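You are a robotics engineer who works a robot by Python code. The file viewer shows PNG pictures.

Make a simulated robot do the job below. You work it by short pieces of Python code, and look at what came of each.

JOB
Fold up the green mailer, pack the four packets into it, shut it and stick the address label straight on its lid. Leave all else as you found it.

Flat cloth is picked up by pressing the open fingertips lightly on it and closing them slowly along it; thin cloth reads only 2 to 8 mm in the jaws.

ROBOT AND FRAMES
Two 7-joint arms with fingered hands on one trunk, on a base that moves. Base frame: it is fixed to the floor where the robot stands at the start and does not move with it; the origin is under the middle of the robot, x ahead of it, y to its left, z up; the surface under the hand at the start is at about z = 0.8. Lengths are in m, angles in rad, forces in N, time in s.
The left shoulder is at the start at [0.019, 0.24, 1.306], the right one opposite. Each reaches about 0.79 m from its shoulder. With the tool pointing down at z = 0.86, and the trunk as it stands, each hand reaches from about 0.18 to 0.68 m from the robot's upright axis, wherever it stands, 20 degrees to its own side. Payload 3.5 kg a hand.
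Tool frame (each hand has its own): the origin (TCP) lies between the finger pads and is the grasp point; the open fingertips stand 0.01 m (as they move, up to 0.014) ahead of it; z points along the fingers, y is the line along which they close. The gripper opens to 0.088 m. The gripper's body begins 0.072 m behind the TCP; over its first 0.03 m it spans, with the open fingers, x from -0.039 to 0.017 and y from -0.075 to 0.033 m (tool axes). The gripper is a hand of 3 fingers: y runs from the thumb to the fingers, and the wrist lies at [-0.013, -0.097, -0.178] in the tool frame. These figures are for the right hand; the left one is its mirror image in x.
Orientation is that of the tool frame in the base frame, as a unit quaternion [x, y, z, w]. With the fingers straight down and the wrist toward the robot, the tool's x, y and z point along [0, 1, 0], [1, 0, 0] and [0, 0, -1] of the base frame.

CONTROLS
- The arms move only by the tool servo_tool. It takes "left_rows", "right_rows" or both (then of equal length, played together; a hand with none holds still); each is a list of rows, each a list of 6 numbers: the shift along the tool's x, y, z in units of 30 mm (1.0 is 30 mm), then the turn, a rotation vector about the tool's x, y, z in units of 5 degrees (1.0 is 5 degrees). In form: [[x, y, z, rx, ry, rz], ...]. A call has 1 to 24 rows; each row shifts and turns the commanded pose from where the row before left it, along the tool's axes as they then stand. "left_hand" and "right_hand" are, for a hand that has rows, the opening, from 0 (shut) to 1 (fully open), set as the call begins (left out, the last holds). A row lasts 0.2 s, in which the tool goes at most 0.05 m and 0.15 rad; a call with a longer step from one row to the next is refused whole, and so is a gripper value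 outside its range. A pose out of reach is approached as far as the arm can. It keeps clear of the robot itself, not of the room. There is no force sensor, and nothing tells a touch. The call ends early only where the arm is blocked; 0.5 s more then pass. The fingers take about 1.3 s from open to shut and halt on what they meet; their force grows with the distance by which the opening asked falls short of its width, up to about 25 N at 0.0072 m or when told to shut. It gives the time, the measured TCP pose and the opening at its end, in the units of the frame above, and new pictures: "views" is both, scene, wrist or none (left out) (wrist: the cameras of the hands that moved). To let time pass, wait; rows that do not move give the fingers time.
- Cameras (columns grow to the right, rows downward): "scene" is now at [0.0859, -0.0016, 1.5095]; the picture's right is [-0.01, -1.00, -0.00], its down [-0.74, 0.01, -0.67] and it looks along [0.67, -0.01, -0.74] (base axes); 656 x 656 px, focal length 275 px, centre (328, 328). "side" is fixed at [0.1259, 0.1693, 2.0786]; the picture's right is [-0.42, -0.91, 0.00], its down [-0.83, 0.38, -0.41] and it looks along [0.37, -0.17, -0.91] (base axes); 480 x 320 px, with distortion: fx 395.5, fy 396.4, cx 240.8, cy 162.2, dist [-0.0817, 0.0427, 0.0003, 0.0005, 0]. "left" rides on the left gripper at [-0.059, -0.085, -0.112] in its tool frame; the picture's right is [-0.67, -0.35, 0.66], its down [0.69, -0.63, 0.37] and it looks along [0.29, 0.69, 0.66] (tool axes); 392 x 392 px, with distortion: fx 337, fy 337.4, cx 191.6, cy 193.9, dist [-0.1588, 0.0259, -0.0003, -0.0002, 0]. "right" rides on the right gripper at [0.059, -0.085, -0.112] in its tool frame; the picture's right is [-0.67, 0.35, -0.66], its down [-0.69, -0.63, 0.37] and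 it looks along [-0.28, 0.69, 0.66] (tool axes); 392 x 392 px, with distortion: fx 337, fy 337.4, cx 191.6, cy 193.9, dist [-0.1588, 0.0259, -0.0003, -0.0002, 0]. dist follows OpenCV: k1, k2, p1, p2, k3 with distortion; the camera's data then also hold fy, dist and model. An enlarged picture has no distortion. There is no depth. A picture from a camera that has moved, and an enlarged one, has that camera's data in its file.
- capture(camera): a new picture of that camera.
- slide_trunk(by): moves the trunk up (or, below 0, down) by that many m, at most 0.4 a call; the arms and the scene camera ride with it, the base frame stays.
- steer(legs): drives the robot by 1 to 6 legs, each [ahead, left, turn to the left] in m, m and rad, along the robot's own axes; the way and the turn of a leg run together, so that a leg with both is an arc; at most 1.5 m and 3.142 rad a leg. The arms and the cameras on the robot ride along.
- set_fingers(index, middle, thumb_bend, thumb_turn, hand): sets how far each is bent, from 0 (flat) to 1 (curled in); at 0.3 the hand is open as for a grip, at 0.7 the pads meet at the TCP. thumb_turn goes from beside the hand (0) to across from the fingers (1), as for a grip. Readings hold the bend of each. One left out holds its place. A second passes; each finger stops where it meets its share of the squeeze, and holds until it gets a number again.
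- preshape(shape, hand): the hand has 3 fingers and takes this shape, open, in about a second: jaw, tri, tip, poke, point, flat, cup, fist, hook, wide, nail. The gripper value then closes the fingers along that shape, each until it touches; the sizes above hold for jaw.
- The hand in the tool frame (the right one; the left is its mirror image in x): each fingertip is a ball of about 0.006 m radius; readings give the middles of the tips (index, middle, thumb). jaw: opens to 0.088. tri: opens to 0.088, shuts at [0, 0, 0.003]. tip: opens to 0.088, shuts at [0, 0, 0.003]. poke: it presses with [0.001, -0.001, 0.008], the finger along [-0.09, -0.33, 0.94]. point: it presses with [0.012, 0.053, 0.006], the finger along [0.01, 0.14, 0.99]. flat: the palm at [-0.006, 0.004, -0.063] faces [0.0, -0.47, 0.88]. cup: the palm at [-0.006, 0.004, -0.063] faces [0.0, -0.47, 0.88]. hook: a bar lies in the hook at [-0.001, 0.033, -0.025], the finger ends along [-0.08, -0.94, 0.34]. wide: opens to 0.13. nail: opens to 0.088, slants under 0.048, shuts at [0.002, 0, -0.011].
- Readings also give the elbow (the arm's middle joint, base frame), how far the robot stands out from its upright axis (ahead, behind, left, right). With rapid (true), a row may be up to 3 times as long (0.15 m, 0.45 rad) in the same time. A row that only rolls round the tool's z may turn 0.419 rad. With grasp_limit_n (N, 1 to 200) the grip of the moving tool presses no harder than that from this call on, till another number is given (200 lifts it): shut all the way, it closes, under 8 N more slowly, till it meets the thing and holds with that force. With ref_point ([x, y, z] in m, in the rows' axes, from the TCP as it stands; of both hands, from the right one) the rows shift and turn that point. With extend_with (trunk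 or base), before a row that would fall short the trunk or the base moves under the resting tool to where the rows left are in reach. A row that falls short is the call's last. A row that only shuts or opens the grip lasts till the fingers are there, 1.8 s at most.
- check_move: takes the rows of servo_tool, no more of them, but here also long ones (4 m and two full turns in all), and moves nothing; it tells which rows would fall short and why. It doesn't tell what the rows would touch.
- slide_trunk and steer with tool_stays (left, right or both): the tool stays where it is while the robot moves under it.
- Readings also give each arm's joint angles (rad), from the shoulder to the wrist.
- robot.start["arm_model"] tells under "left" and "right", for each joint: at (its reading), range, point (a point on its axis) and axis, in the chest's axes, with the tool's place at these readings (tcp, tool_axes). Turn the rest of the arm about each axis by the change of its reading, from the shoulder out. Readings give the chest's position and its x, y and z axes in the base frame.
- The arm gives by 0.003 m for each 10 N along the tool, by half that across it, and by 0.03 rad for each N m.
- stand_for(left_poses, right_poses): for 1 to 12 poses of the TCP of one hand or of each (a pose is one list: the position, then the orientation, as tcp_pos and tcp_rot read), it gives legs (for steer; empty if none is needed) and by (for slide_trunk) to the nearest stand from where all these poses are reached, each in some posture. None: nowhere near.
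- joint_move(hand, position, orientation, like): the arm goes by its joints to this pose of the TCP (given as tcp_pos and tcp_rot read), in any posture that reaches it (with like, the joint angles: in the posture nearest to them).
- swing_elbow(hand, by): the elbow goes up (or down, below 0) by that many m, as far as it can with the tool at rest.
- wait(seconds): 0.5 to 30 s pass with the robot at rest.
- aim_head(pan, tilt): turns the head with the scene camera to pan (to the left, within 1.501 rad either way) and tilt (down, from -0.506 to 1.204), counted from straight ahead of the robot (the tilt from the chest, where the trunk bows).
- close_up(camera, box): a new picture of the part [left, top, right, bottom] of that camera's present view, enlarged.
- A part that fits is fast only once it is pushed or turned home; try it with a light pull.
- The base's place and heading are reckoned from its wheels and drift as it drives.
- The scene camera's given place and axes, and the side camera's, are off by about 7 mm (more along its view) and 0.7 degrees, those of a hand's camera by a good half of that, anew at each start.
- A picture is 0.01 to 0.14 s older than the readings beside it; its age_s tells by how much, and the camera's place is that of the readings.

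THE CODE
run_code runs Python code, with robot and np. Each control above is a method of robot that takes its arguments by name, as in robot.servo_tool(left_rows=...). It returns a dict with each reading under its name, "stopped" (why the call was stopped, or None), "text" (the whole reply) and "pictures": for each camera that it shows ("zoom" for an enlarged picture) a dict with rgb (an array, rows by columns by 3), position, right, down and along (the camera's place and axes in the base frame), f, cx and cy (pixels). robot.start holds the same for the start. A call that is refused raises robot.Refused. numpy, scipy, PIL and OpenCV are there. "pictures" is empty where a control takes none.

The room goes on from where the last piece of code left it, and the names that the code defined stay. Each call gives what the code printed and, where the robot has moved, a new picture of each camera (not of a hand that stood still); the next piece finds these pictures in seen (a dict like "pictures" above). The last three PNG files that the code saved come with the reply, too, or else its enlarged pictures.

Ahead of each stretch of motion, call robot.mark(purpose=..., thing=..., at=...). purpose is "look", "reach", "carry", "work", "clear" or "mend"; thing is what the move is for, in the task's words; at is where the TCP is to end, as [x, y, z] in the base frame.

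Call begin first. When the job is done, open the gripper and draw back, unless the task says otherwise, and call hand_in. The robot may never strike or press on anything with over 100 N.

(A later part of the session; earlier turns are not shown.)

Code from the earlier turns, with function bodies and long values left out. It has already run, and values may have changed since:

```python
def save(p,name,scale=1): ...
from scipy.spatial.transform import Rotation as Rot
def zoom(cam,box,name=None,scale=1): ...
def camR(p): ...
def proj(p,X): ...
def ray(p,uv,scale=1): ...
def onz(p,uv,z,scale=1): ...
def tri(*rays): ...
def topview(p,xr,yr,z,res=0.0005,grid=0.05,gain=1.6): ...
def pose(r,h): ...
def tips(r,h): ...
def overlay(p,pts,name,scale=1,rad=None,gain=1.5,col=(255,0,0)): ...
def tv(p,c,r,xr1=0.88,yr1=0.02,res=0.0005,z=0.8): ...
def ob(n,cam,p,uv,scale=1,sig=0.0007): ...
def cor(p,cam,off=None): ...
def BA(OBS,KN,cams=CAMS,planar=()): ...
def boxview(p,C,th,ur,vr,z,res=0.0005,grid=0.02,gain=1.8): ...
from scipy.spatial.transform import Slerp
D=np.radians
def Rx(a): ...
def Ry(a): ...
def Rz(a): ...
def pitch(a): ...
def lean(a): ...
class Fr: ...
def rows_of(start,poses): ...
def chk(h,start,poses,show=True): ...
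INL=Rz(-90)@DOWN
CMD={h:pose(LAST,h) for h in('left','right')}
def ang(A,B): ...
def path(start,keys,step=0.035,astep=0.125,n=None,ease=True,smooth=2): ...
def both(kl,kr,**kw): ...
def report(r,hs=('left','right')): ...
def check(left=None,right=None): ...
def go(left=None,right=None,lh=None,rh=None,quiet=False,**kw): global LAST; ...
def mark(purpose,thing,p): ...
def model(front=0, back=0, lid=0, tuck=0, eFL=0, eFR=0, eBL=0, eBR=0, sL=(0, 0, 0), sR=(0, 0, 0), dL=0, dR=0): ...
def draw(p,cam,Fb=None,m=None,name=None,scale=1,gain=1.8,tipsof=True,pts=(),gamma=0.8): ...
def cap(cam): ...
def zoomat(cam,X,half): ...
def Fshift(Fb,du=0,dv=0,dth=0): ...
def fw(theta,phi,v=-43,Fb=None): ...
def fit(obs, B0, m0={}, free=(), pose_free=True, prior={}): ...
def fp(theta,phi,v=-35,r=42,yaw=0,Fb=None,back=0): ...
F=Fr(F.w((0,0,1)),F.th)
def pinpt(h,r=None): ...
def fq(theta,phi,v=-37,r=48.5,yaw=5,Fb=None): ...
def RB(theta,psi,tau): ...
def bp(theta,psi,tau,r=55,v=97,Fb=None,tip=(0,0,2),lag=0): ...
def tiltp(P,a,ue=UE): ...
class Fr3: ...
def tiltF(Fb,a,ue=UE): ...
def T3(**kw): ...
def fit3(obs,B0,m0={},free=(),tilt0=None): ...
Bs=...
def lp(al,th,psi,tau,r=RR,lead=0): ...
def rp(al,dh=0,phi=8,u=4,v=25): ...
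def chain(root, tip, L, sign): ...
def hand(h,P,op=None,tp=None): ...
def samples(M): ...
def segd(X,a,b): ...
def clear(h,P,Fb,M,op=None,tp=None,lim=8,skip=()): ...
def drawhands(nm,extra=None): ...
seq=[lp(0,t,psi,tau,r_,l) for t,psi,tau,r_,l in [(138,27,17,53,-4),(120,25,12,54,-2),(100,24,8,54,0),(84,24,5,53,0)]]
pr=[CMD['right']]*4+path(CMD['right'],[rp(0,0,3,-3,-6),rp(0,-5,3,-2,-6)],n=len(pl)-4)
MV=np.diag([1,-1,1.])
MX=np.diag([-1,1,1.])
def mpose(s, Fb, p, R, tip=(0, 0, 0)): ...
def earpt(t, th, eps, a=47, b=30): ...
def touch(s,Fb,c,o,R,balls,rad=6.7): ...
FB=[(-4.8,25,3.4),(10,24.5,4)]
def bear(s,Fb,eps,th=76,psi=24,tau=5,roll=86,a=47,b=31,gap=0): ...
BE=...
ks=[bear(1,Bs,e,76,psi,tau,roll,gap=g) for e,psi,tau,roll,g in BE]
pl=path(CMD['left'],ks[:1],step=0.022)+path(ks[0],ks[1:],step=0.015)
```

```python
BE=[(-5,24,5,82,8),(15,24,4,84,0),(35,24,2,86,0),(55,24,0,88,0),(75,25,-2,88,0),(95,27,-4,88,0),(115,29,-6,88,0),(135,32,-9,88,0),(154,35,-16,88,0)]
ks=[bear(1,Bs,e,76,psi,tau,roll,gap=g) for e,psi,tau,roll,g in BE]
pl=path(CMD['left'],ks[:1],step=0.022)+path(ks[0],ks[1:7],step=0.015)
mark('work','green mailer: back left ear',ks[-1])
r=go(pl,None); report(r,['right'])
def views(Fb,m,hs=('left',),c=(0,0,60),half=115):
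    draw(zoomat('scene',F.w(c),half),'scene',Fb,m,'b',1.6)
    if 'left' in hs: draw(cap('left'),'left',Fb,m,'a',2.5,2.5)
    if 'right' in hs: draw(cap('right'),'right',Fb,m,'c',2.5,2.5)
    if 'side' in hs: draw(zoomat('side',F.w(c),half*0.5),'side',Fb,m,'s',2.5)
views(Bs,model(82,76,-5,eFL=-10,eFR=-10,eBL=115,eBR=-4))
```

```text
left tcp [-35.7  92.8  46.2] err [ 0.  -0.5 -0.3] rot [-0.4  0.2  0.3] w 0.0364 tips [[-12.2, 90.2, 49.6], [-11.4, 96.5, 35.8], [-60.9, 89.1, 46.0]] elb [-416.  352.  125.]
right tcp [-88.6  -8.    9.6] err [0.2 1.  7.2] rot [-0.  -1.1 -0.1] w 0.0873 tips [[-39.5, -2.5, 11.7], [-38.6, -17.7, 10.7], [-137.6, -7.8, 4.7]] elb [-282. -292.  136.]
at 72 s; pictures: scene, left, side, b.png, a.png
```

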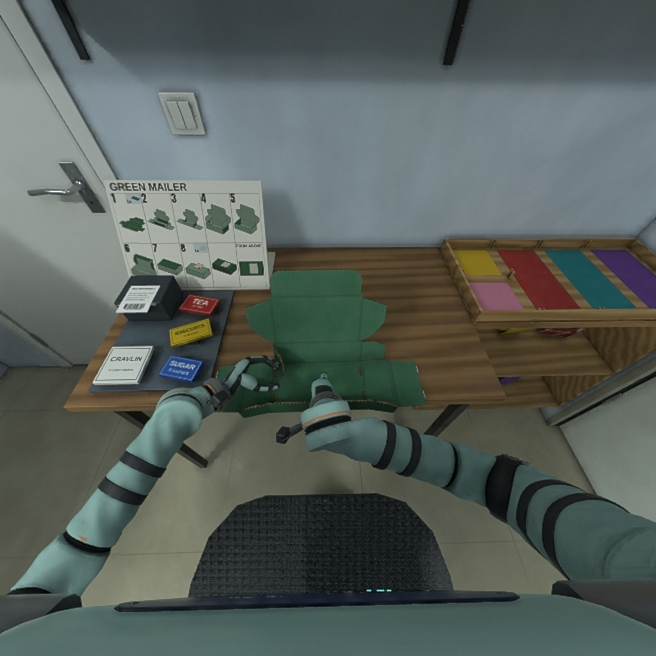

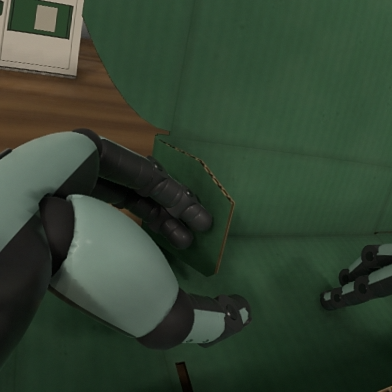

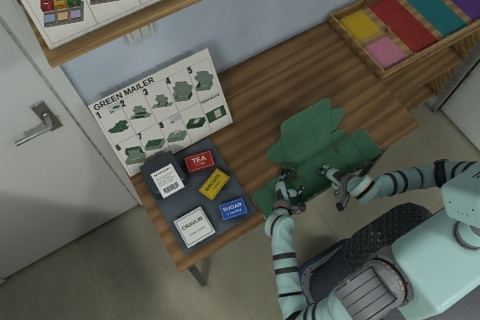

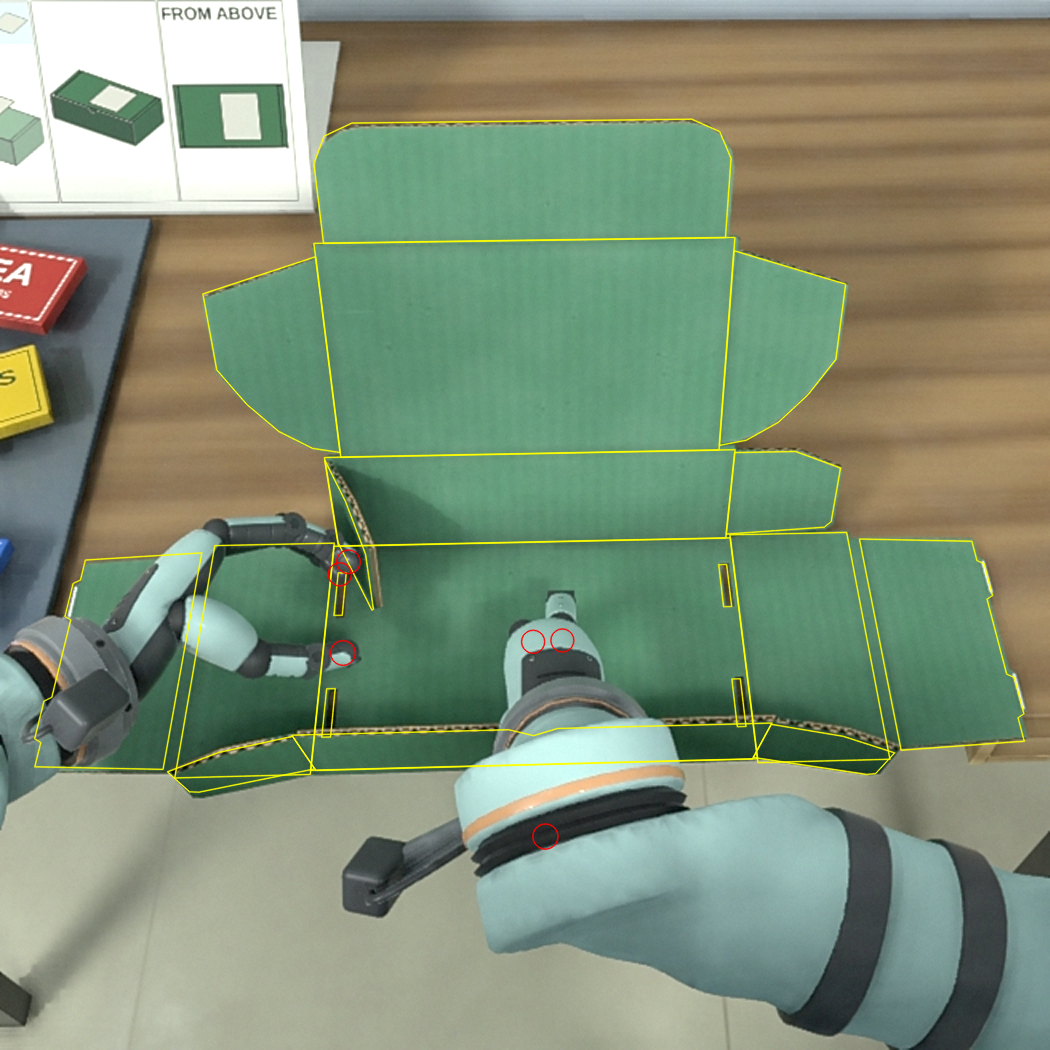

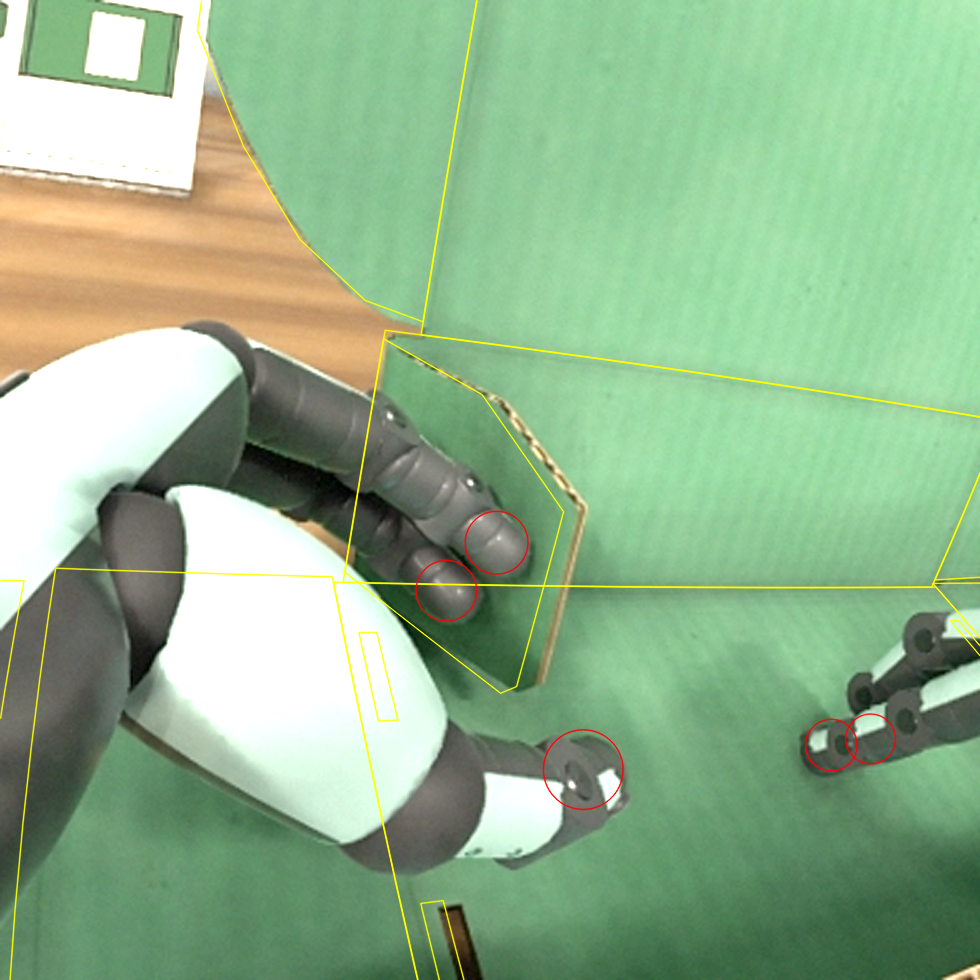

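```python
pl=path(CMD['left'],ks[7:],step=0.012)
r=go(pl,None)
views(Bs,model(82,76,-5,eFL=-10,eFR=-10,eBL=156,eBR=-4))
```

```text
left tcp [-15.6  60.4  39.6] err [ 1.2 -1.7  0.3] rot [-0.3  0.1  0.1] w 0.0371 tips [[9.5, 60.8, 45.1], [8.7, 68.6, 32.1], [-39.9, 53.3, 36.5]] elb [-426.  283.  106.]
at 74 s; pictures: scene, left, side, b.png, a.png
```

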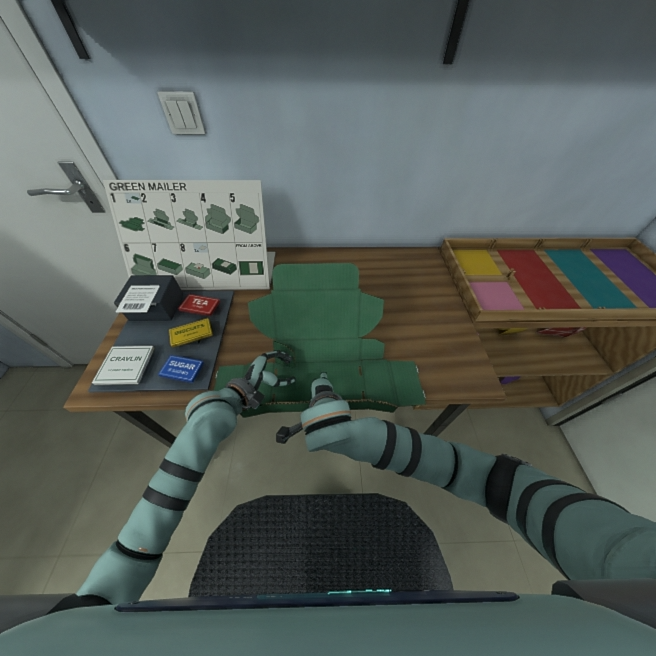

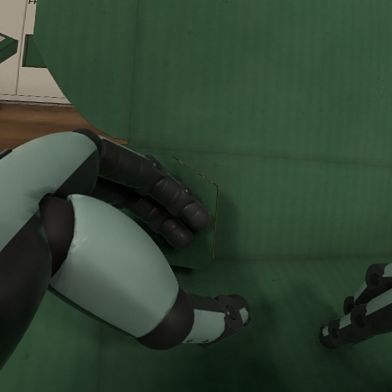

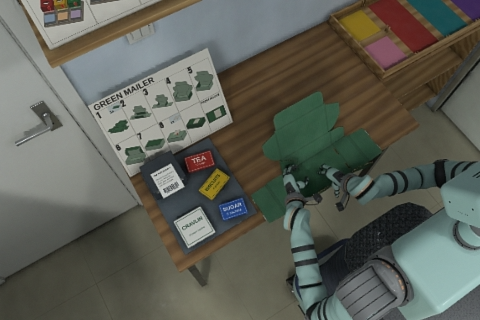

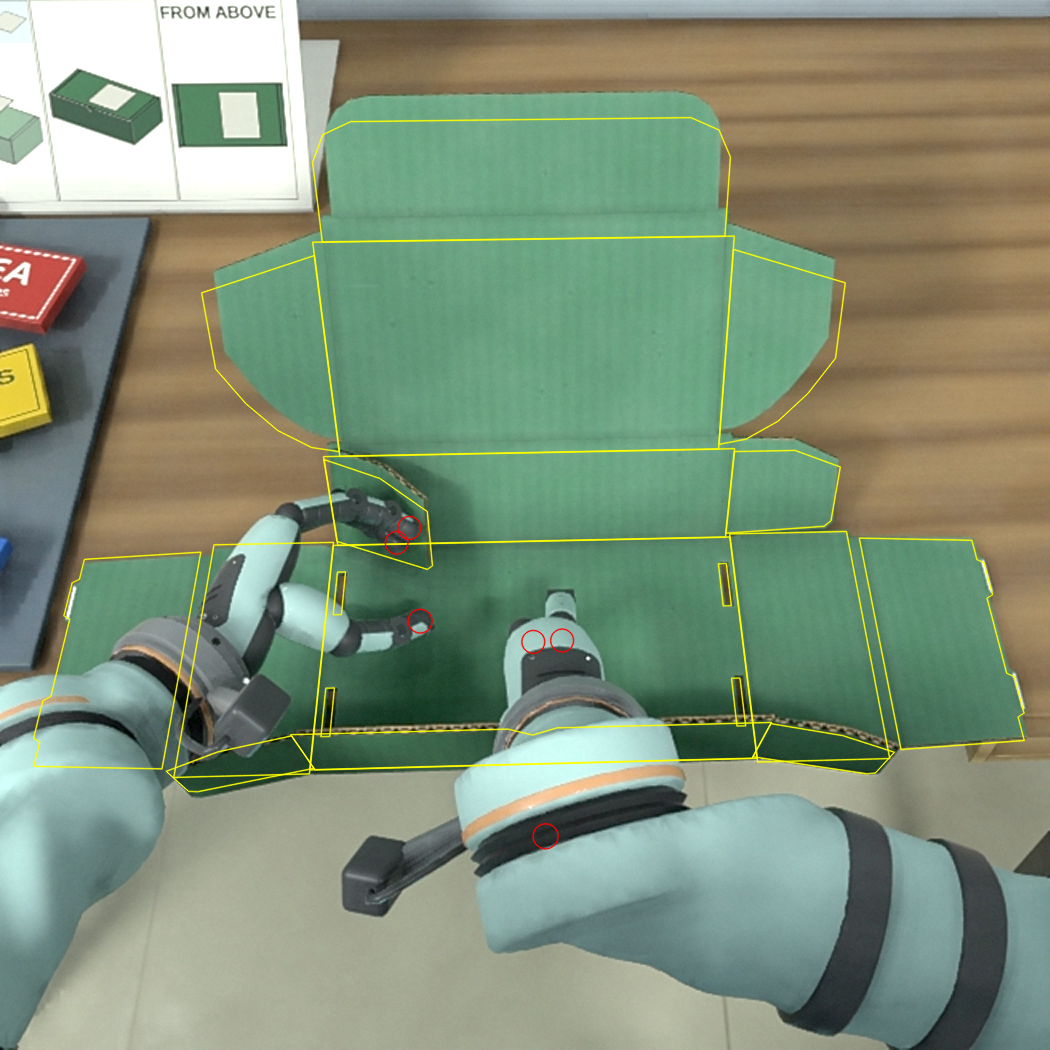

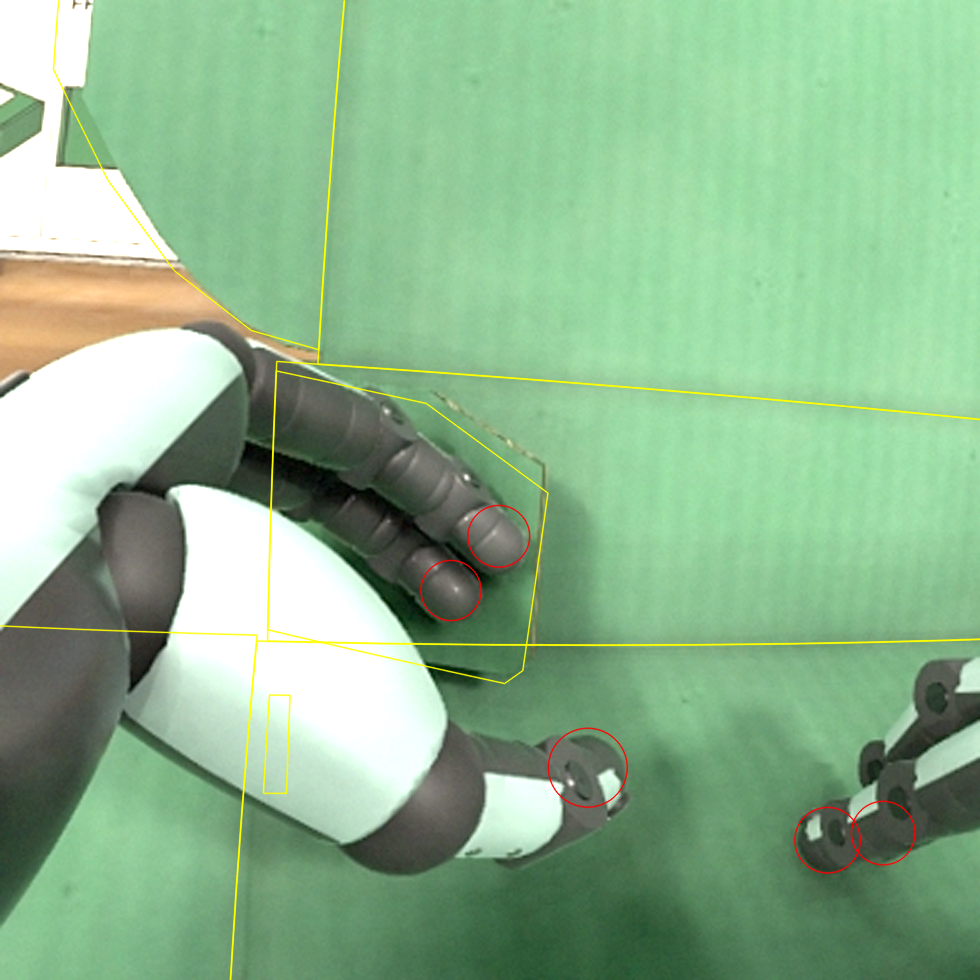

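```python
BK=[(-5,-1,1.6),(9.9,0,2.1),(1.2,0.9,0.1)]
def RI(yaw,L,pt=0): return Rz(yaw)@pitch(pt)@lean(-L)@INL
def fear(s,Fb,eps,yaw,L=35,pt=0,th=84,a=46,b=32,gap=0):
    c,o=earpt(-1,th,eps,a,b); return touch(s,Fb,c,o,RI(yaw,L,pt),BK,6.7+gap)
FE=[(-12,28,35,10,9),(10,24,35,10,0),(30,20,35,8,0),(50,14,35,6,0),(70,10,37,4,0),(90,6,38,2,0),(110,3,36,0,0),(130,0,34,-3,0),(152,-5,32,-6,0)]
for e,y,L,pt,g in FE:
    P=fear(1,Bs,e,y,L,pt,gap=g); print(e,np.round(Bs.b(P[0])),clear('left',P,Bs,model(84,72,-5,eFL=e,eBL=82),op=0,lim=6))
kf=[fear(1,Bs,e,y,L,pt,gap=g) for e,y,L,pt,g in FE]
back=[ks[7],ks[6],ks[5],bear(1,Bs,72,76,25,-2,88,gap=4)]
pa=path(CMD['left'],back,step=0.018)
mid=[Bs.pose((-10,175,55),RB(105,30,5)),Bs.pose((-60,198,50),Slerp([0,1],Rot.from_matrix([RB(105,30,5),RI(28,35,10)]))(0.55).as_matrix()),Bs.pose((-98,185,42),RI(28,35,10)),kf[0]]
pb_=path(pa[-1],mid,step=0.03,astep=0.13)
for P in pb_: print(np.round(Bs.b(P[0])),clear('left',P,Bs,model(84,72,-5,eFL=-10,eBL=82),op=0.2,lim=6))
print(len(pa),len(pb_)); check(pa+pb_+kf)
```

```text
-12 [-102.  148.   31.] []
10 [-75. 155.  33.] [(-6, 'mid1', 'eFL'), (-5, 'mid2', 'eFL')]
30 [-57. 154.  35.] [(-7, 'mid2', 'eFL'), (-6, 'mid1', 'eFL'), (2, 'idx1', 'eFL'), (2, 'idx2', 'eFL')]
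50 [-41. 146.  37.] [(-6, 'mid2', 'eFL'), (-4, 'mid1', 'eFL'), (-3, 'idx1', 'eFL'), (-2, 'idx2', 'eFL'), (5, 'idx0', 'eFL')]
70 [-29. 132.  38.] [(-7, 'idx1', 'eFL'), (-7, 'mid2', 'eFL'), (-6, 'idx2', 'eFL'), (-4, 'mid1', 'eFL'), (4, 'th2', 'eFL'), (5, 'idx0', 'eFL')]
90 [-24. 115.  39.] [(-6, 'idx1', 'eFL'), (-6, 'idx2', 'eFL'), (-6, 'mid2', 'eFL'), (-4, 'mid1', 'eFL'), (2, 'th2', 'eFL')]
110 [-23. 101.  39.] [(-6, 'idx1', 'eFL'), (-6, 'idx2', 'eFL'), (-4, 'mid2', 'eFL'), (-3, 'mid1', 'eFL'), (3, 'th2', 'eFL')]
130 [-27.  87.  39.] [(-7, 'idx1', 'eFL'), (-6, 'idx2', 'eFL'), (2, 'mid1', 'eFL'), (2, 'mid2', 'eFL'), (4, 'th2', 'eFL')]
152 [-37.  74.  38.] [(-3, 'idx1', 'eFL'), (-3, 'idx2', 'eFL'), (4, 'th2', 'eFL')]
[  4. 146.  48.] []
[ -4. 163.  52.] []
[-12. 176.  55.] []
[-21. 180.  54.] []
[-30. 184.  53.] []
[-39. 188.  52.] []
[-47. 192.  51.] []
[-56. 196.  50.] []
[-64. 196.  49.] []
[-73. 194.  47.] []
[-81. 191.  46.] [(6, 'idx2', 'eFL')]
[-89. 188.  44.] [(4, 'idx2', 'eFL')]
[-97. 185.  42.] [(5, 'mid2', 'eFL')]
[-100.  161.   35.] [(3, 'mid1', 'eFL'), (3, 'mid2', 'eFL')]
[-102.  148.   31.] []
6 15
CHECK: every row is in reach
at 74 s; pictures: scene, side
```

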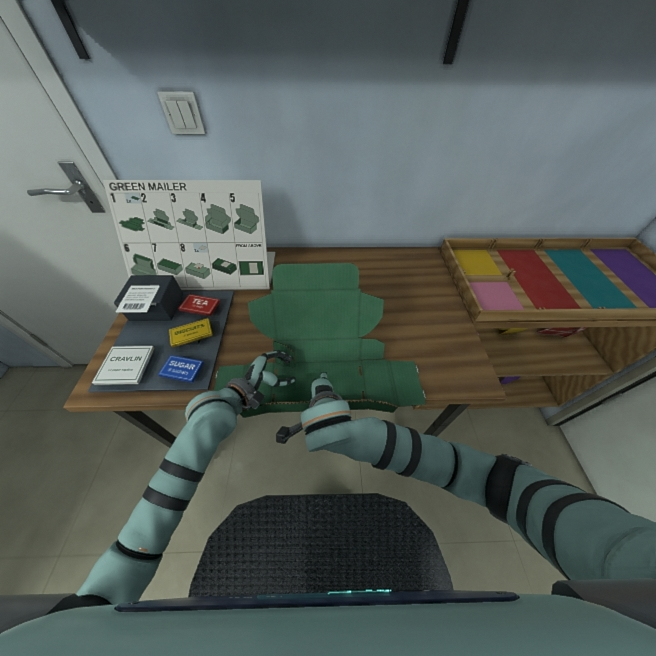

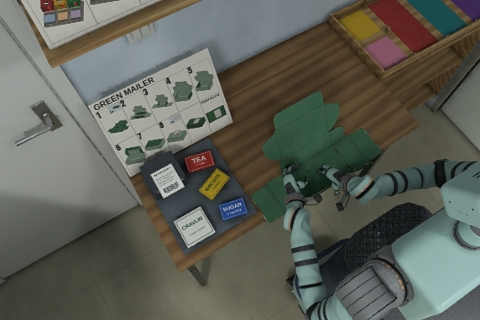

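```python
def mind(h,P,Fb,X,op=None,tp=None):
    return min(segd(X,Fb.b(a),Fb.b(b)).min()-r-0.7 for n,a,b,r in hand(h,P,op,tp))
def fit_gap(fn,h,Fb,X,op,want=0):
    g=16
    for _ in range(6): g-=(mind(h,fn(g),Fb,X,op)-want)*0.9
    return g
FE=[(-12,28,42,10,8),(10,24,42,10,0),(30,20,43,8,0),(50,14,44,6,0),(70,10,44,4,0),(90,6,44,2,0),(110,2,43,0,0),(130,-3,41,-4,0),(155,-8,38,-8,0)]
def front_keys(s,Fb,th=84):
    h='left' if s>0 else 'right'; pn='eFL' if s>0 else 'eFR'; out=[]
    for e,y,L,pt,w in FE:
        M=model(th,72,-5,**{pn:e}); X=samples({pn:M[pn]})[pn]
        g=fit_gap(lambda g:fear(s,Fb,e,y,L,pt,th,b=27,gap=g),h,Fb,X,0,w); P=fear(s,Fb,e,y,L,pt,th,b=27,gap=g); out.append(P)
        print(e,round(g,1),np.round(Fb.b(P[0])),clear(h,P,Fb,model(th,72,-5,**{pn:e,'eBL' if s>0 else 'eBR':82}),op=0,lim=4))
    return out
kf=front_keys(1,Bs)
RF=RI(28,42,10)
mid=[Bs.pose((-10,178,55),RB(105,30,5)),Bs.pose((-60,204,50),Slerp([0,1],Rot.from_matrix([RB(105,30,5),RF]))(0.55).as_matrix()),Bs.pose((-104,190,40),RF),kf[0]]
pb_=path(pa[-1],mid,step=0.03,astep=0.135)
print([clear('left',P,Bs,model(84,72,-5,eFL=-10,eBL=82),op=0.1,lim=5) for P in pb_])
if check(pa+pb_+kf):
    mark('clear','green mailer: back left ear',pa[-1]); r=go(pa,None)
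    views(Bs,model(84,72,-5,eFL=-10,eFR=-10,eBL=80,eBR=-4))
```

```text
-12 9.5 [-102.  148.   26.] []
10 4.5 [-79. 156.  28.] [(0, 'mid1', 'eFL'), (1, 'mid2', 'eFL')]
30 6.7 [-63. 157.  30.] [(0, 'mid1', 'eFL'), (1, 'mid2', 'eFL')]
50 8.2 [-46. 152.  31.] [(0, 'mid1', 'eFL'), (1, 'mid2', 'eFL')]
70 8.8 [-32. 141.  33.] [(0, 'mid1', 'eFL'), (1, 'mid2', 'eFL')]
90 8.1 [-23. 124.  34.] [(0, 'idx1', 'eFL'), (0, 'mid1', 'eFL'), (1, 'idx2', 'eFL'), (1, 'mid2', 'eFL')]
110 6.8 [-21. 108.  34.] [(0, 'idx1', 'eFL'), (1, 'idx2', 'eFL'), (4, 'mid1', 'eFL')]
130 5.1 [-24.  91.  34.] [(0, 'idx1', 'eFL'), (1, 'idx2', 'eFL')]
155 2.3 [-36.  73.  33.] [(0, 'idx2', 'eFL'), (1, 'idx1', 'eFL')]
[[], [], [], [], [], [], [], [], [], [], [], [], [], [], []]
CHECK: every row is in reach
left tcp [-30.1 133.   46.6] err [-0.3 -1.4  0.8] rot [-0.3 -0.2  0.1] w 0.0372 tips [[-4.9, 128.8, 49.6], [-6.0, 134.3, 35.4], [-55.6, 130.8, 47.3]] elb [-381.  420.  162.]
at 75 s; pictures: scene, right, left, side, b.png, a.png
```

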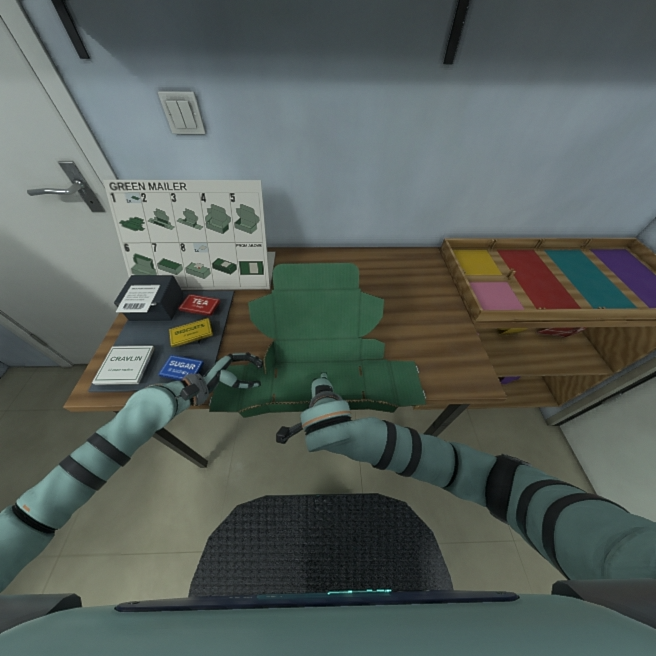

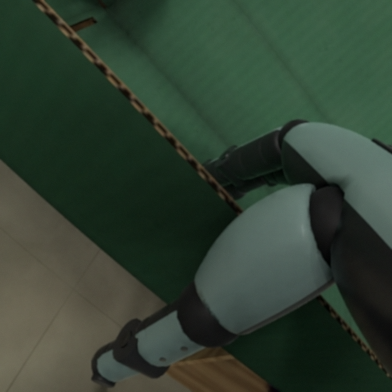

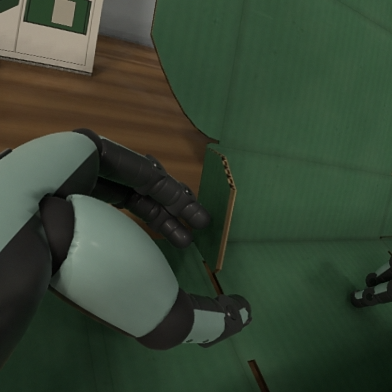

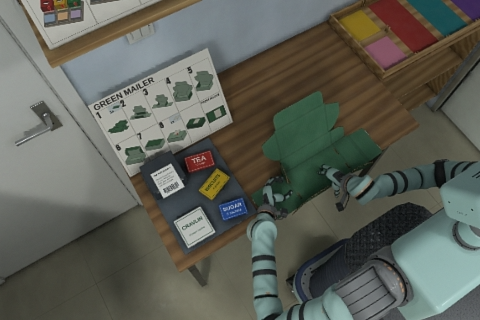

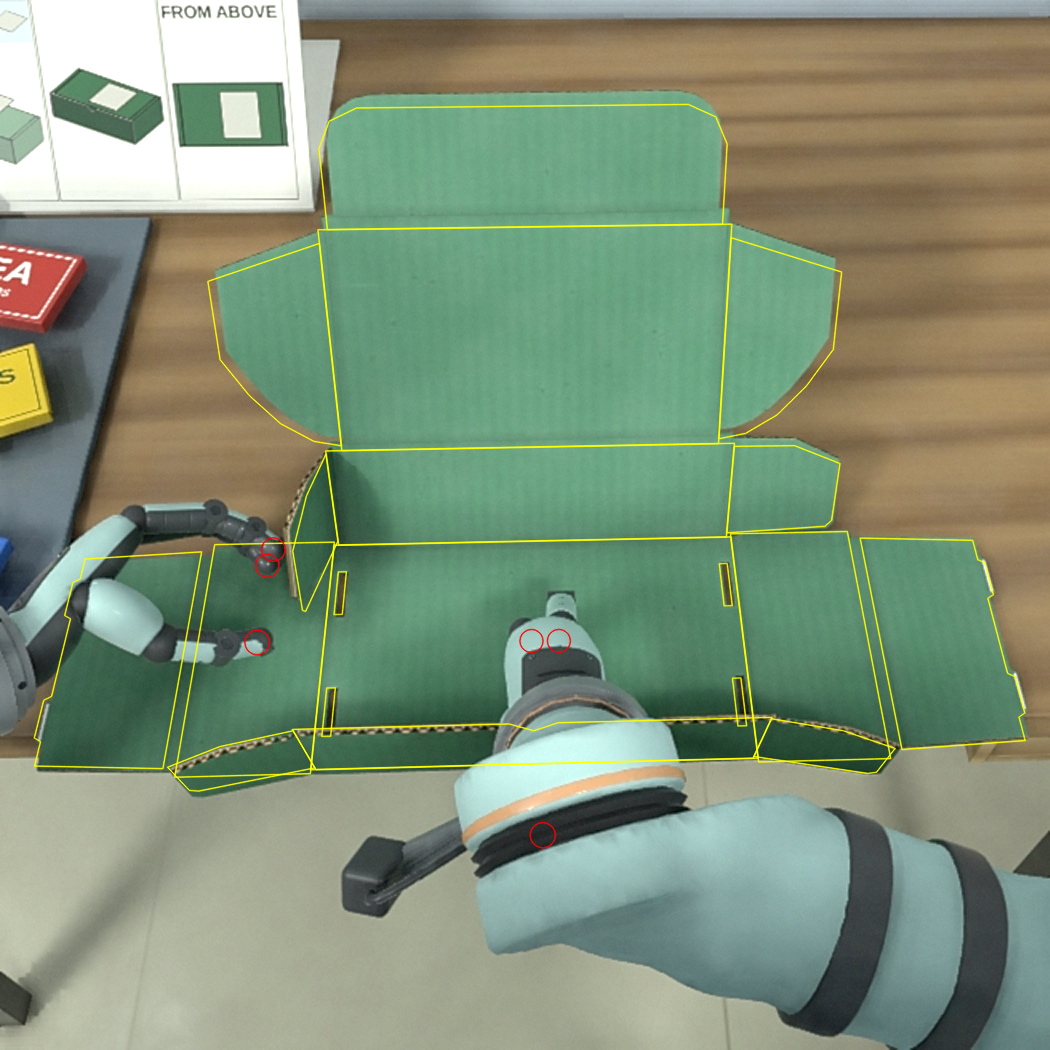

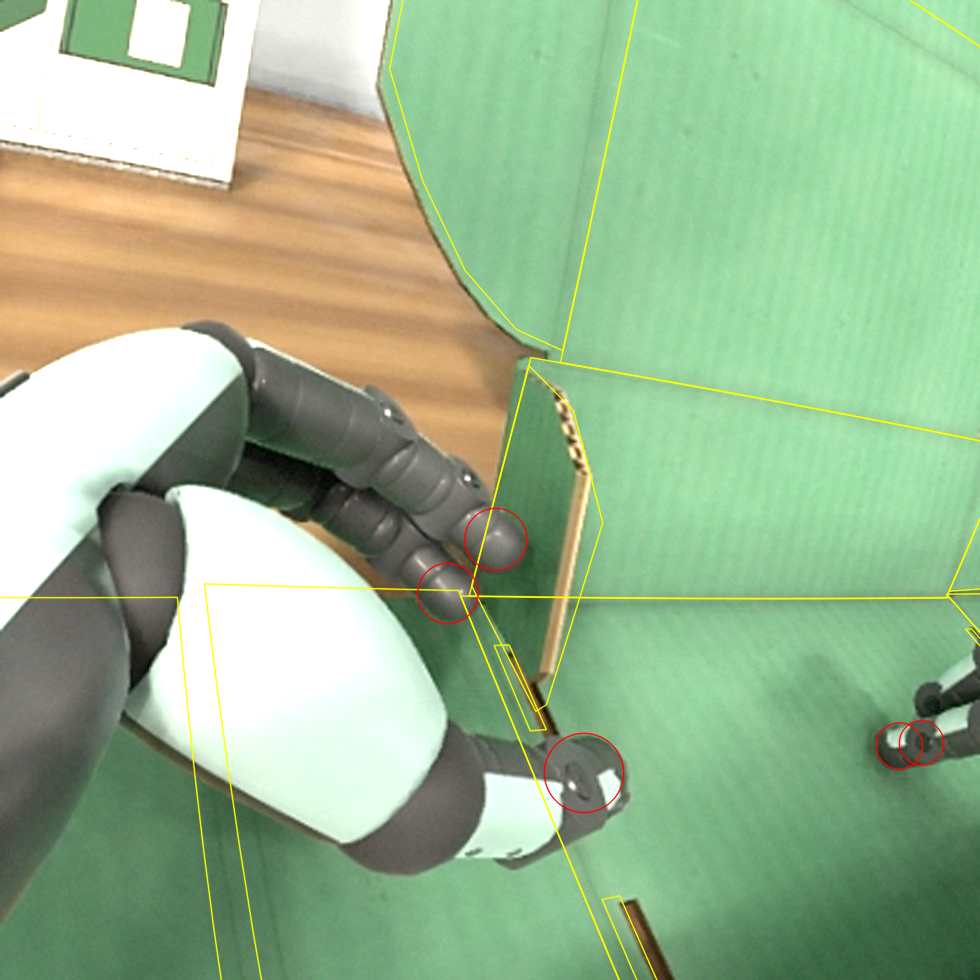

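```python
mark('reach','green mailer: front left ear',kf[0]); r=go(pb_,None,lh=0.0)
pl=path(CMD['left'],kf[1:],step=0.015)
mark('work','green mailer: front left ear',kf[-1]); r=go(pl,None); report(r,['right'])
views(Bs,model(84,67,-5,eFL=155,eFR=-10,eBL=76,eBR=-4))
```

```text
left tcp [-139.9  143.8   24.3] err [-0.6 -0.7 -1.2] rot [-0.3 -0.3 -0.1] w 0.0001 tips [[-143.8, 141.6, 21.0], [-129.8, 148.3, 24.6], [-137.7, 144.2, 25.6]] elb [-511.  338.  130.]
left tcp [-73.7  69.4  31.3] err [-0.5 -1.1 -1.8] rot [ 0.  -0.1  0. ] w 0.0001 tips [[-78.9, 70.2, 29.5], [-63.4, 67.3, 28.1], [-71.4, 68.4, 31.8]] elb [-292.  355.  154.]
right tcp [-88.2  -7.4   8.5] err [0.7 1.6 6.1] rot [-0.1 -1.1 -0.1] w 0.081 tips [[-39.0, -1.9, 10.5], [-38.1, -16.1, 9.3], [-138.2, -7.8, 3.3]] elb [-281. -295.  131.]
at 84 s; pictures: scene, left, side, b.png, a.png
```

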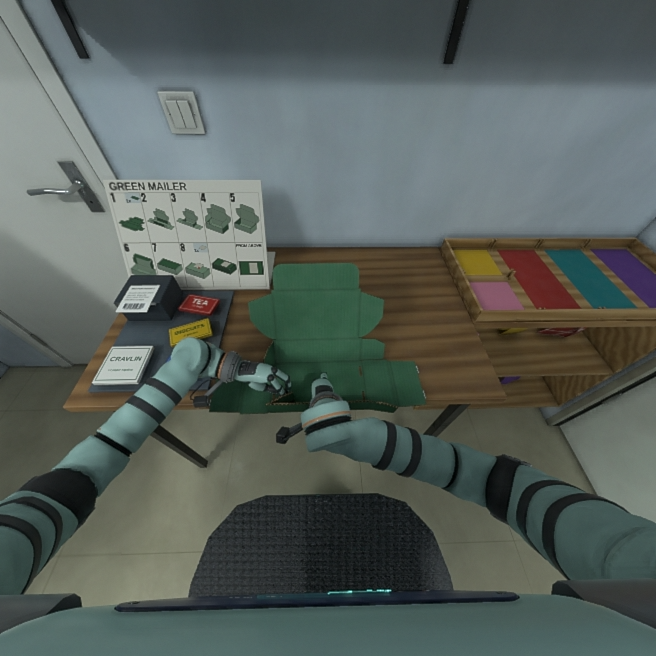

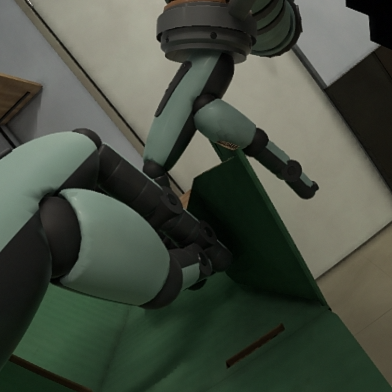

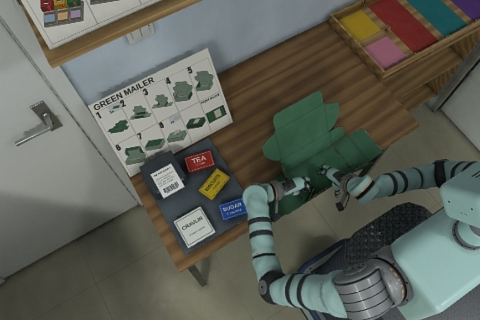

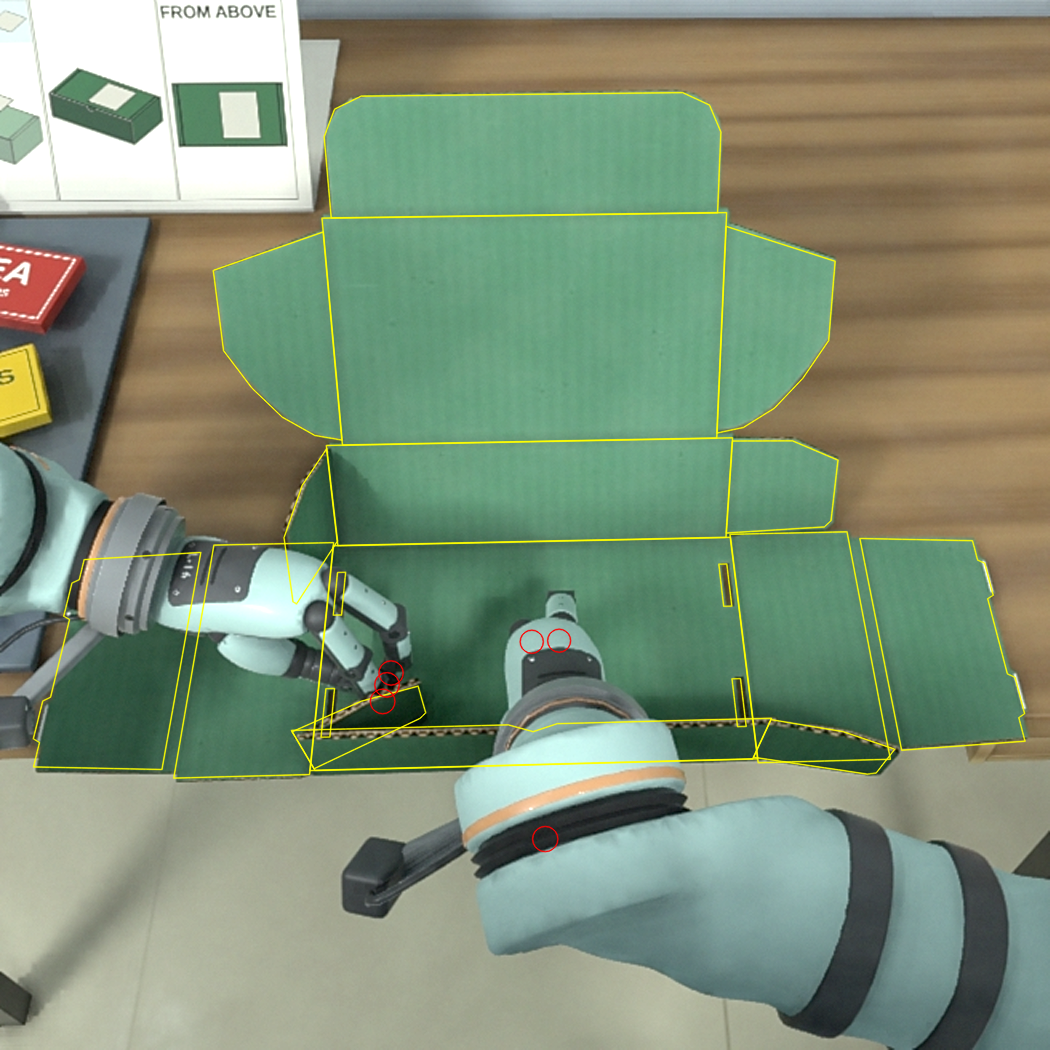

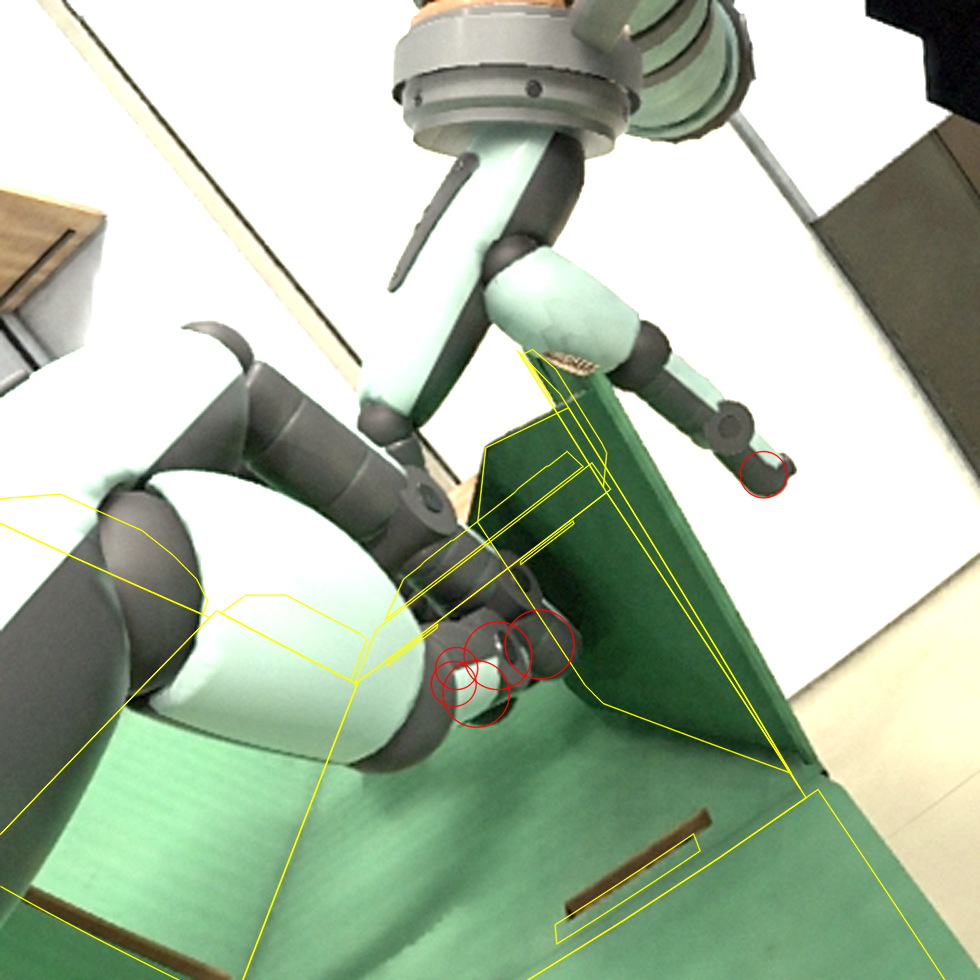

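```python
def sidept(al,be,r,u):
    # point on the outer face of the left side wall, r along the flat blank from the base crease
    P=np.array([110.5,0.8]); a=D(al); segs=[(66,al),(6.5,al+be/2),(999,al+be)]
    for L,an in segs:
        d=np.array([np.cos(D(an)),np.sin(D(an))])
        if r<=L: P=P+d*r; break
        P=P+d*L; r-=L
    return np.array([u,P[0],P[1]]),np.array([0,np.sin(D(an)),-np.cos(D(an))])
OPS=0.55; FB2=[(-5,30.5,3.5),(9.5,30.5,3.8)]
def RS(p,L): return lean(-L)@pitch(p)@INL
def sidepose(s,Fb,al,be,r,u,p,L,gap=0):
    c,o=sidept(al,be,r,u); return touch(s,Fb,c,o,RS(p,L),FB2,6.7+gap)
def smodel(s,al,be,front=84,back=67,lid=-5,**kw):
    k='L' if s>0 else 'R'; e=max(76,min(90,al))
    return model(front,back,lid,**{**{'s'+k:(al,be/2,be/2),'eF'+k:e,'eB'+k:e},**kw})
SW=[(0,0,56,-57,80,25,9),(8,0,58,-57,79,25,0),(18,0,70,-54,77,25,0),(32,0,90,-48,72,25,0),(50,0,105,-41,60,25,0),(70,0,114,-27,42,25,0),(91,0,116,-12,25,24,0),(91,22,117,-8,18,20,0),(91,45,118,-6,14,12,0),(91,68,118,-5,10,3,0),(91,90,118,-4,8,0,0),(91,112,118,-3,6,0,0),(91,132,118,-2,5,0,0)]
def side_keys(s,Fb,SW,**kw):
    h='left' if s>0 else 'right'; k='L' if s>0 else 'R'; out=[]
    for al,be,r_,u,p,L,w in SW:
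        M=smodel(s,al,be,**kw); Sm=samples({n:M[n] for n in('o'+k,'i'+k)}); X=np.vstack(list(Sm.values())) if be<60 else Sm['i'+k]
        fn=lambda g:sidepose(s,Fb,al,be,r_,u,p,L,g)
        def md(P): return min(segd(X,Fb.b(a),Fb.b(b)).min()-rr-0.7 for n,a,b,rr in hand(h,P,OPS) if n[:3] in('idx','mid'))
        g=16
        for _ in range(7): g-=(md(fn(g))-w)*0.9
        P=fn(g); out.append(P); print(al,be,round(g,1),np.round(Fb.b(P[0])),np.round(Fb.b(P[0]+P[1]@np.array([0,.0305,.0035]))),clear(h,P,Fb,M,op=OPS,lim=4))
    return out
ksw=side_keys(1,Bs,SW)
pa=path(CMD['left'],[kf[7],kf[6],kf[5],kf[4]],step=0.02)
p0=ksw[0]; pre=(p0[0]+Bs.R@np.array([-0.028,0,-0.002]),p0[1])
mid=[Bs.pose((-45,172,48),RI(10,38,20)),Bs.pose((-95,192,38),RS(52,30)),(pre[0]+Bs.R@np.array([-0.004,0,0.018]),Bs.R@RS(76,25)),pre,p0]
pb_=path(pa[-1],mid,step=0.028,astep=0.135)
for P in pb_: print(np.round(Bs.b(P[0])),clear('left',P,Bs,smodel(1,0,0),op=OPS,lim=8))
check(pa[::2]+pb_[::2]+ksw)
```

```text
0 0 16.8 [-61. 193. -43.] [-58. 166. -31.] []
8 0 8.0 [-61. 198. -26.] [-58. 170. -14.] [(0, 'mid1', 'oL'), (1, 'mid2', 'oL')]
18 0 11.2 [-58. 211. -14.] [-55. 183.  -1.] [(0, 'mid1', 'oL'), (1, 'mid2', 'oL'), (3, 'mid1', 'iL'), (3, 'mid2', 'iL')]
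32 0 14.2 [-52. 227.  14.] [-49. 199.  26.] [(-7, 'th2', 'table'), (0, 'mid1', 'iL'), (1, 'mid2', 'iL')]
50 0 19.0 [-45. 227.  51.] [-42. 198.  62.] [(0, 'mid1', 'iL'), (3, 'mid0', 'iL')]
70 0 12.8 [-31. 196.  89.] [-29. 168. 100.] [(0, 'mid1', 'iL'), (1, 'idx0', 'iL'), (1, 'idx1', 'iL'), (3, 'mid0', 'iL'), (3, 'mid2', 'iL'), (4, 'idx2', 'iL')]
91 0 3.6 [-16. 149. 107.] [-14. 120. 116.] [(0, 'idx1', 'iL'), (1, 'idx2', 'iL'), (1, 'mid1', 'iL'), (1, 'mid2', 'iL')]
91 22 -0.6 [-11. 127. 109.] [-10.  97. 117.] [(0, 'idx2', 'iL'), (2, 'idx1', 'iL'), (3, 'mid2', 'iL'), (4, 'mid1', 'iL')]
91 45 -0.9 [ -9. 109. 106.] [ -8.  79. 109.] [(0, 'idx2', 'iL'), (2, 'mid2', 'iL')]
91 68 -0.8 [-8. 96. 97.] [-7. 66. 95.] [(0, 'idx2', 'iL'), (2, 'mid2', 'iL')]
91 90 -0.7 [-7. 90. 81.] [-6. 59. 77.] [(0, 'idx2', 'iL'), (1, 'mid2', 'iL')]
91 112 -0.6 [-6. 90. 62.] [-5. 59. 59.] [(0, 'idx2', 'iL'), (1, 'mid2', 'iL'), (3, 'th2', 'oL')]
91 132 -0.3 [-5. 96. 47.] [-4. 66. 43.] [(0, 'idx2', 'iL'), (1, 'mid2', 'iL')]
[-35. 148.  36.] [(-1, 'mid2', 'eFL'), (0, 'idx2', 'eFL'), (5, 'idx1', 'eFL'), (6, 'th2', 'oL'), (8, 'th2', 'table')]
[-41. 162.  43.] []
[-49. 173.  47.] []
[-61. 179.  45.] []
[-74. 184.  42.] []
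[-87. 189.  40.] []
[-95. 192.  31.] []
[-94. 193.  11.] []
[-94. 193. -10.] []
[-92. 193. -32.] []
[-75. 193. -44.] []
[-61. 193. -43.] []
CHECK: every row is in reach
at 84 s; pictures: scene, side
```

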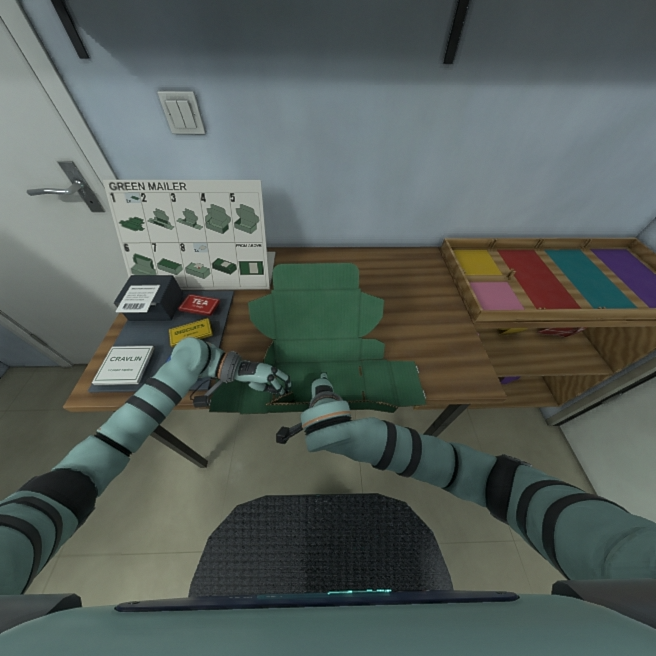

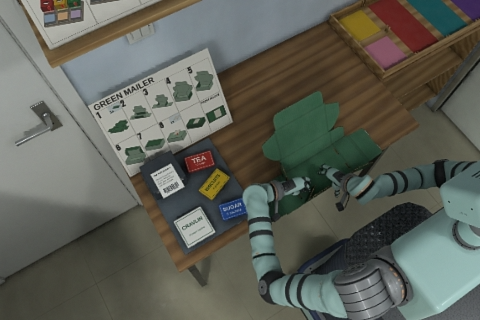

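```python
SW=[(0,0,56,-57,84,6,8),(8,0,58,-57,84,6,0),(18,0,66,-56.5,82,8,0),(28,0,82,-54,79,10,0),(40,0,98,-46,71,15,0),(55,0,108,-38,58,22,0),(72,0,114,-26,42,25,0),(91,0,116,-12,25,24,0),(91,22,117,-8,18,20,0),(91,45,118,-6,14,12,0),(91,68,118,-5,10,3,0),(91,90,118,-4,8,0,0),(91,112,118,-3,6,0,0),(91,132,118,-2,5,0,0)]
ksw=side_keys(1,Bs,SW)
pa=path(CMD['left'],[kf[7],kf[6],kf[5],kf[4],Bs.pose((-40,165,45),RI(10,40,14))],step=0.022)
p0=ksw[0]; pre=(p0[0]+Bs.R@np.array([-0.026,0,-0.002]),p0[1])
mid=[Bs.pose((-75,190,45),RS(40,28)),Bs.pose((-98,196,22),RS(66,15)),pre,p0]
pb_=path(pa[-1],mid,step=0.028,astep=0.135)
for P in pb_: print(np.round(Bs.b(P[0])),clear('left',P,Bs,smodel(1,0,0),op=OPS,lim=8))
if check(pa[::2]+pb_[::2]+ksw):
    mark('reach','green mailer: left side wall',p0); go(pa,None); r=go(pb_,None,lh=OPS); print(r['left_fingertips'])
    views(Bs,smodel(1,0,0,eFR=-10,eBR=-4))
```

```text
0 0 10.8 [-61. 197. -29.] [-57. 166. -26.] []
8 0 3.3 [-61. 200. -13.] [-57. 170. -10.] [(0, 'mid2', 'oL'), (1, 'mid1', 'oL')]
18 0 6.1 [-60. 209.  -3.] [-57. 179.   1.] [(0, 'mid1', 'oL'), (0, 'mid2', 'oL')]
28 0 6.7 [-58. 222.  16.] [-55. 191.  20.] [(0, 'mid1', 'iL'), (0, 'mid2', 'iL')]
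40 0 15.2 [-50. 231.  35.] [-47. 202.  42.] [(0, 'mid1', 'iL'), (2, 'mid2', 'iL')]
55 0 20.3 [-42. 224.  62.] [-39. 195.  71.] [(0, 'mid0', 'iL'), (0, 'mid1', 'iL')]
72 0 11.7 [-30. 192.  92.] [-28. 163. 102.] [(0, 'mid1', 'iL'), (1, 'idx0', 'iL'), (1, 'idx1', 'iL'), (2, 'mid2', 'iL'), (3, 'idx2', 'iL'), (3, 'mid0', 'iL')]
91 0 3.6 [-16. 149. 107.] [-14. 120. 116.] [(0, 'idx1', 'iL'), (1, 'idx2', 'iL'), (1, 'mid1', 'iL'), (1, 'mid2', 'iL')]
91 22 -0.6 [-11. 127. 109.] [-10.  97. 117.] [(0, 'idx2', 'iL'), (2, 'idx1', 'iL'), (3, 'mid2', 'iL'), (4, 'mid1', 'iL')]
91 45 -0.9 [ -9. 109. 106.] [ -8.  79. 109.] [(0, 'idx2', 'iL'), (2, 'mid2', 'iL')]
91 68 -0.8 [-8. 96. 97.] [-7. 66. 95.] [(0, 'idx2', 'iL'), (2, 'mid2', 'iL')]
91 90 -0.7 [-7. 90. 81.] [-6. 59. 77.] [(0, 'idx2', 'iL'), (1, 'mid2', 'iL')]
91 112 -0.6 [-6. 90. 62.] [-5. 59. 59.] [(0, 'idx2', 'iL'), (1, 'mid2', 'iL'), (3, 'th2', 'oL')]
91 132 -0.3 [-5. 96. 47.] [-4. 66. 43.] [(0, 'idx2', 'iL'), (1, 'mid2', 'iL')]
[-45. 169.  45.] []
[-55. 176.  45.] []
[-66. 183.  45.] []
[-76. 190.  44.] []
[-81. 192.  39.] []
[-87. 193.  33.] []
[-93. 195.  27.] []
[-97. 196.  18.] []
[-93. 196.  -1.] []
[-89. 197. -21.] []
[-74. 197. -30.] []
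[-61. 197. -29.] []
CHECK: left hand would fall short: row 11 (row 11: the arm would meet the robot's body; short by 0.004 m and 0.0 rad; another posture of the arm reaches the last pose; with extend_with the robot looks for a place from which the rows are in reach)
at 84 s; pictures: scene, side
```

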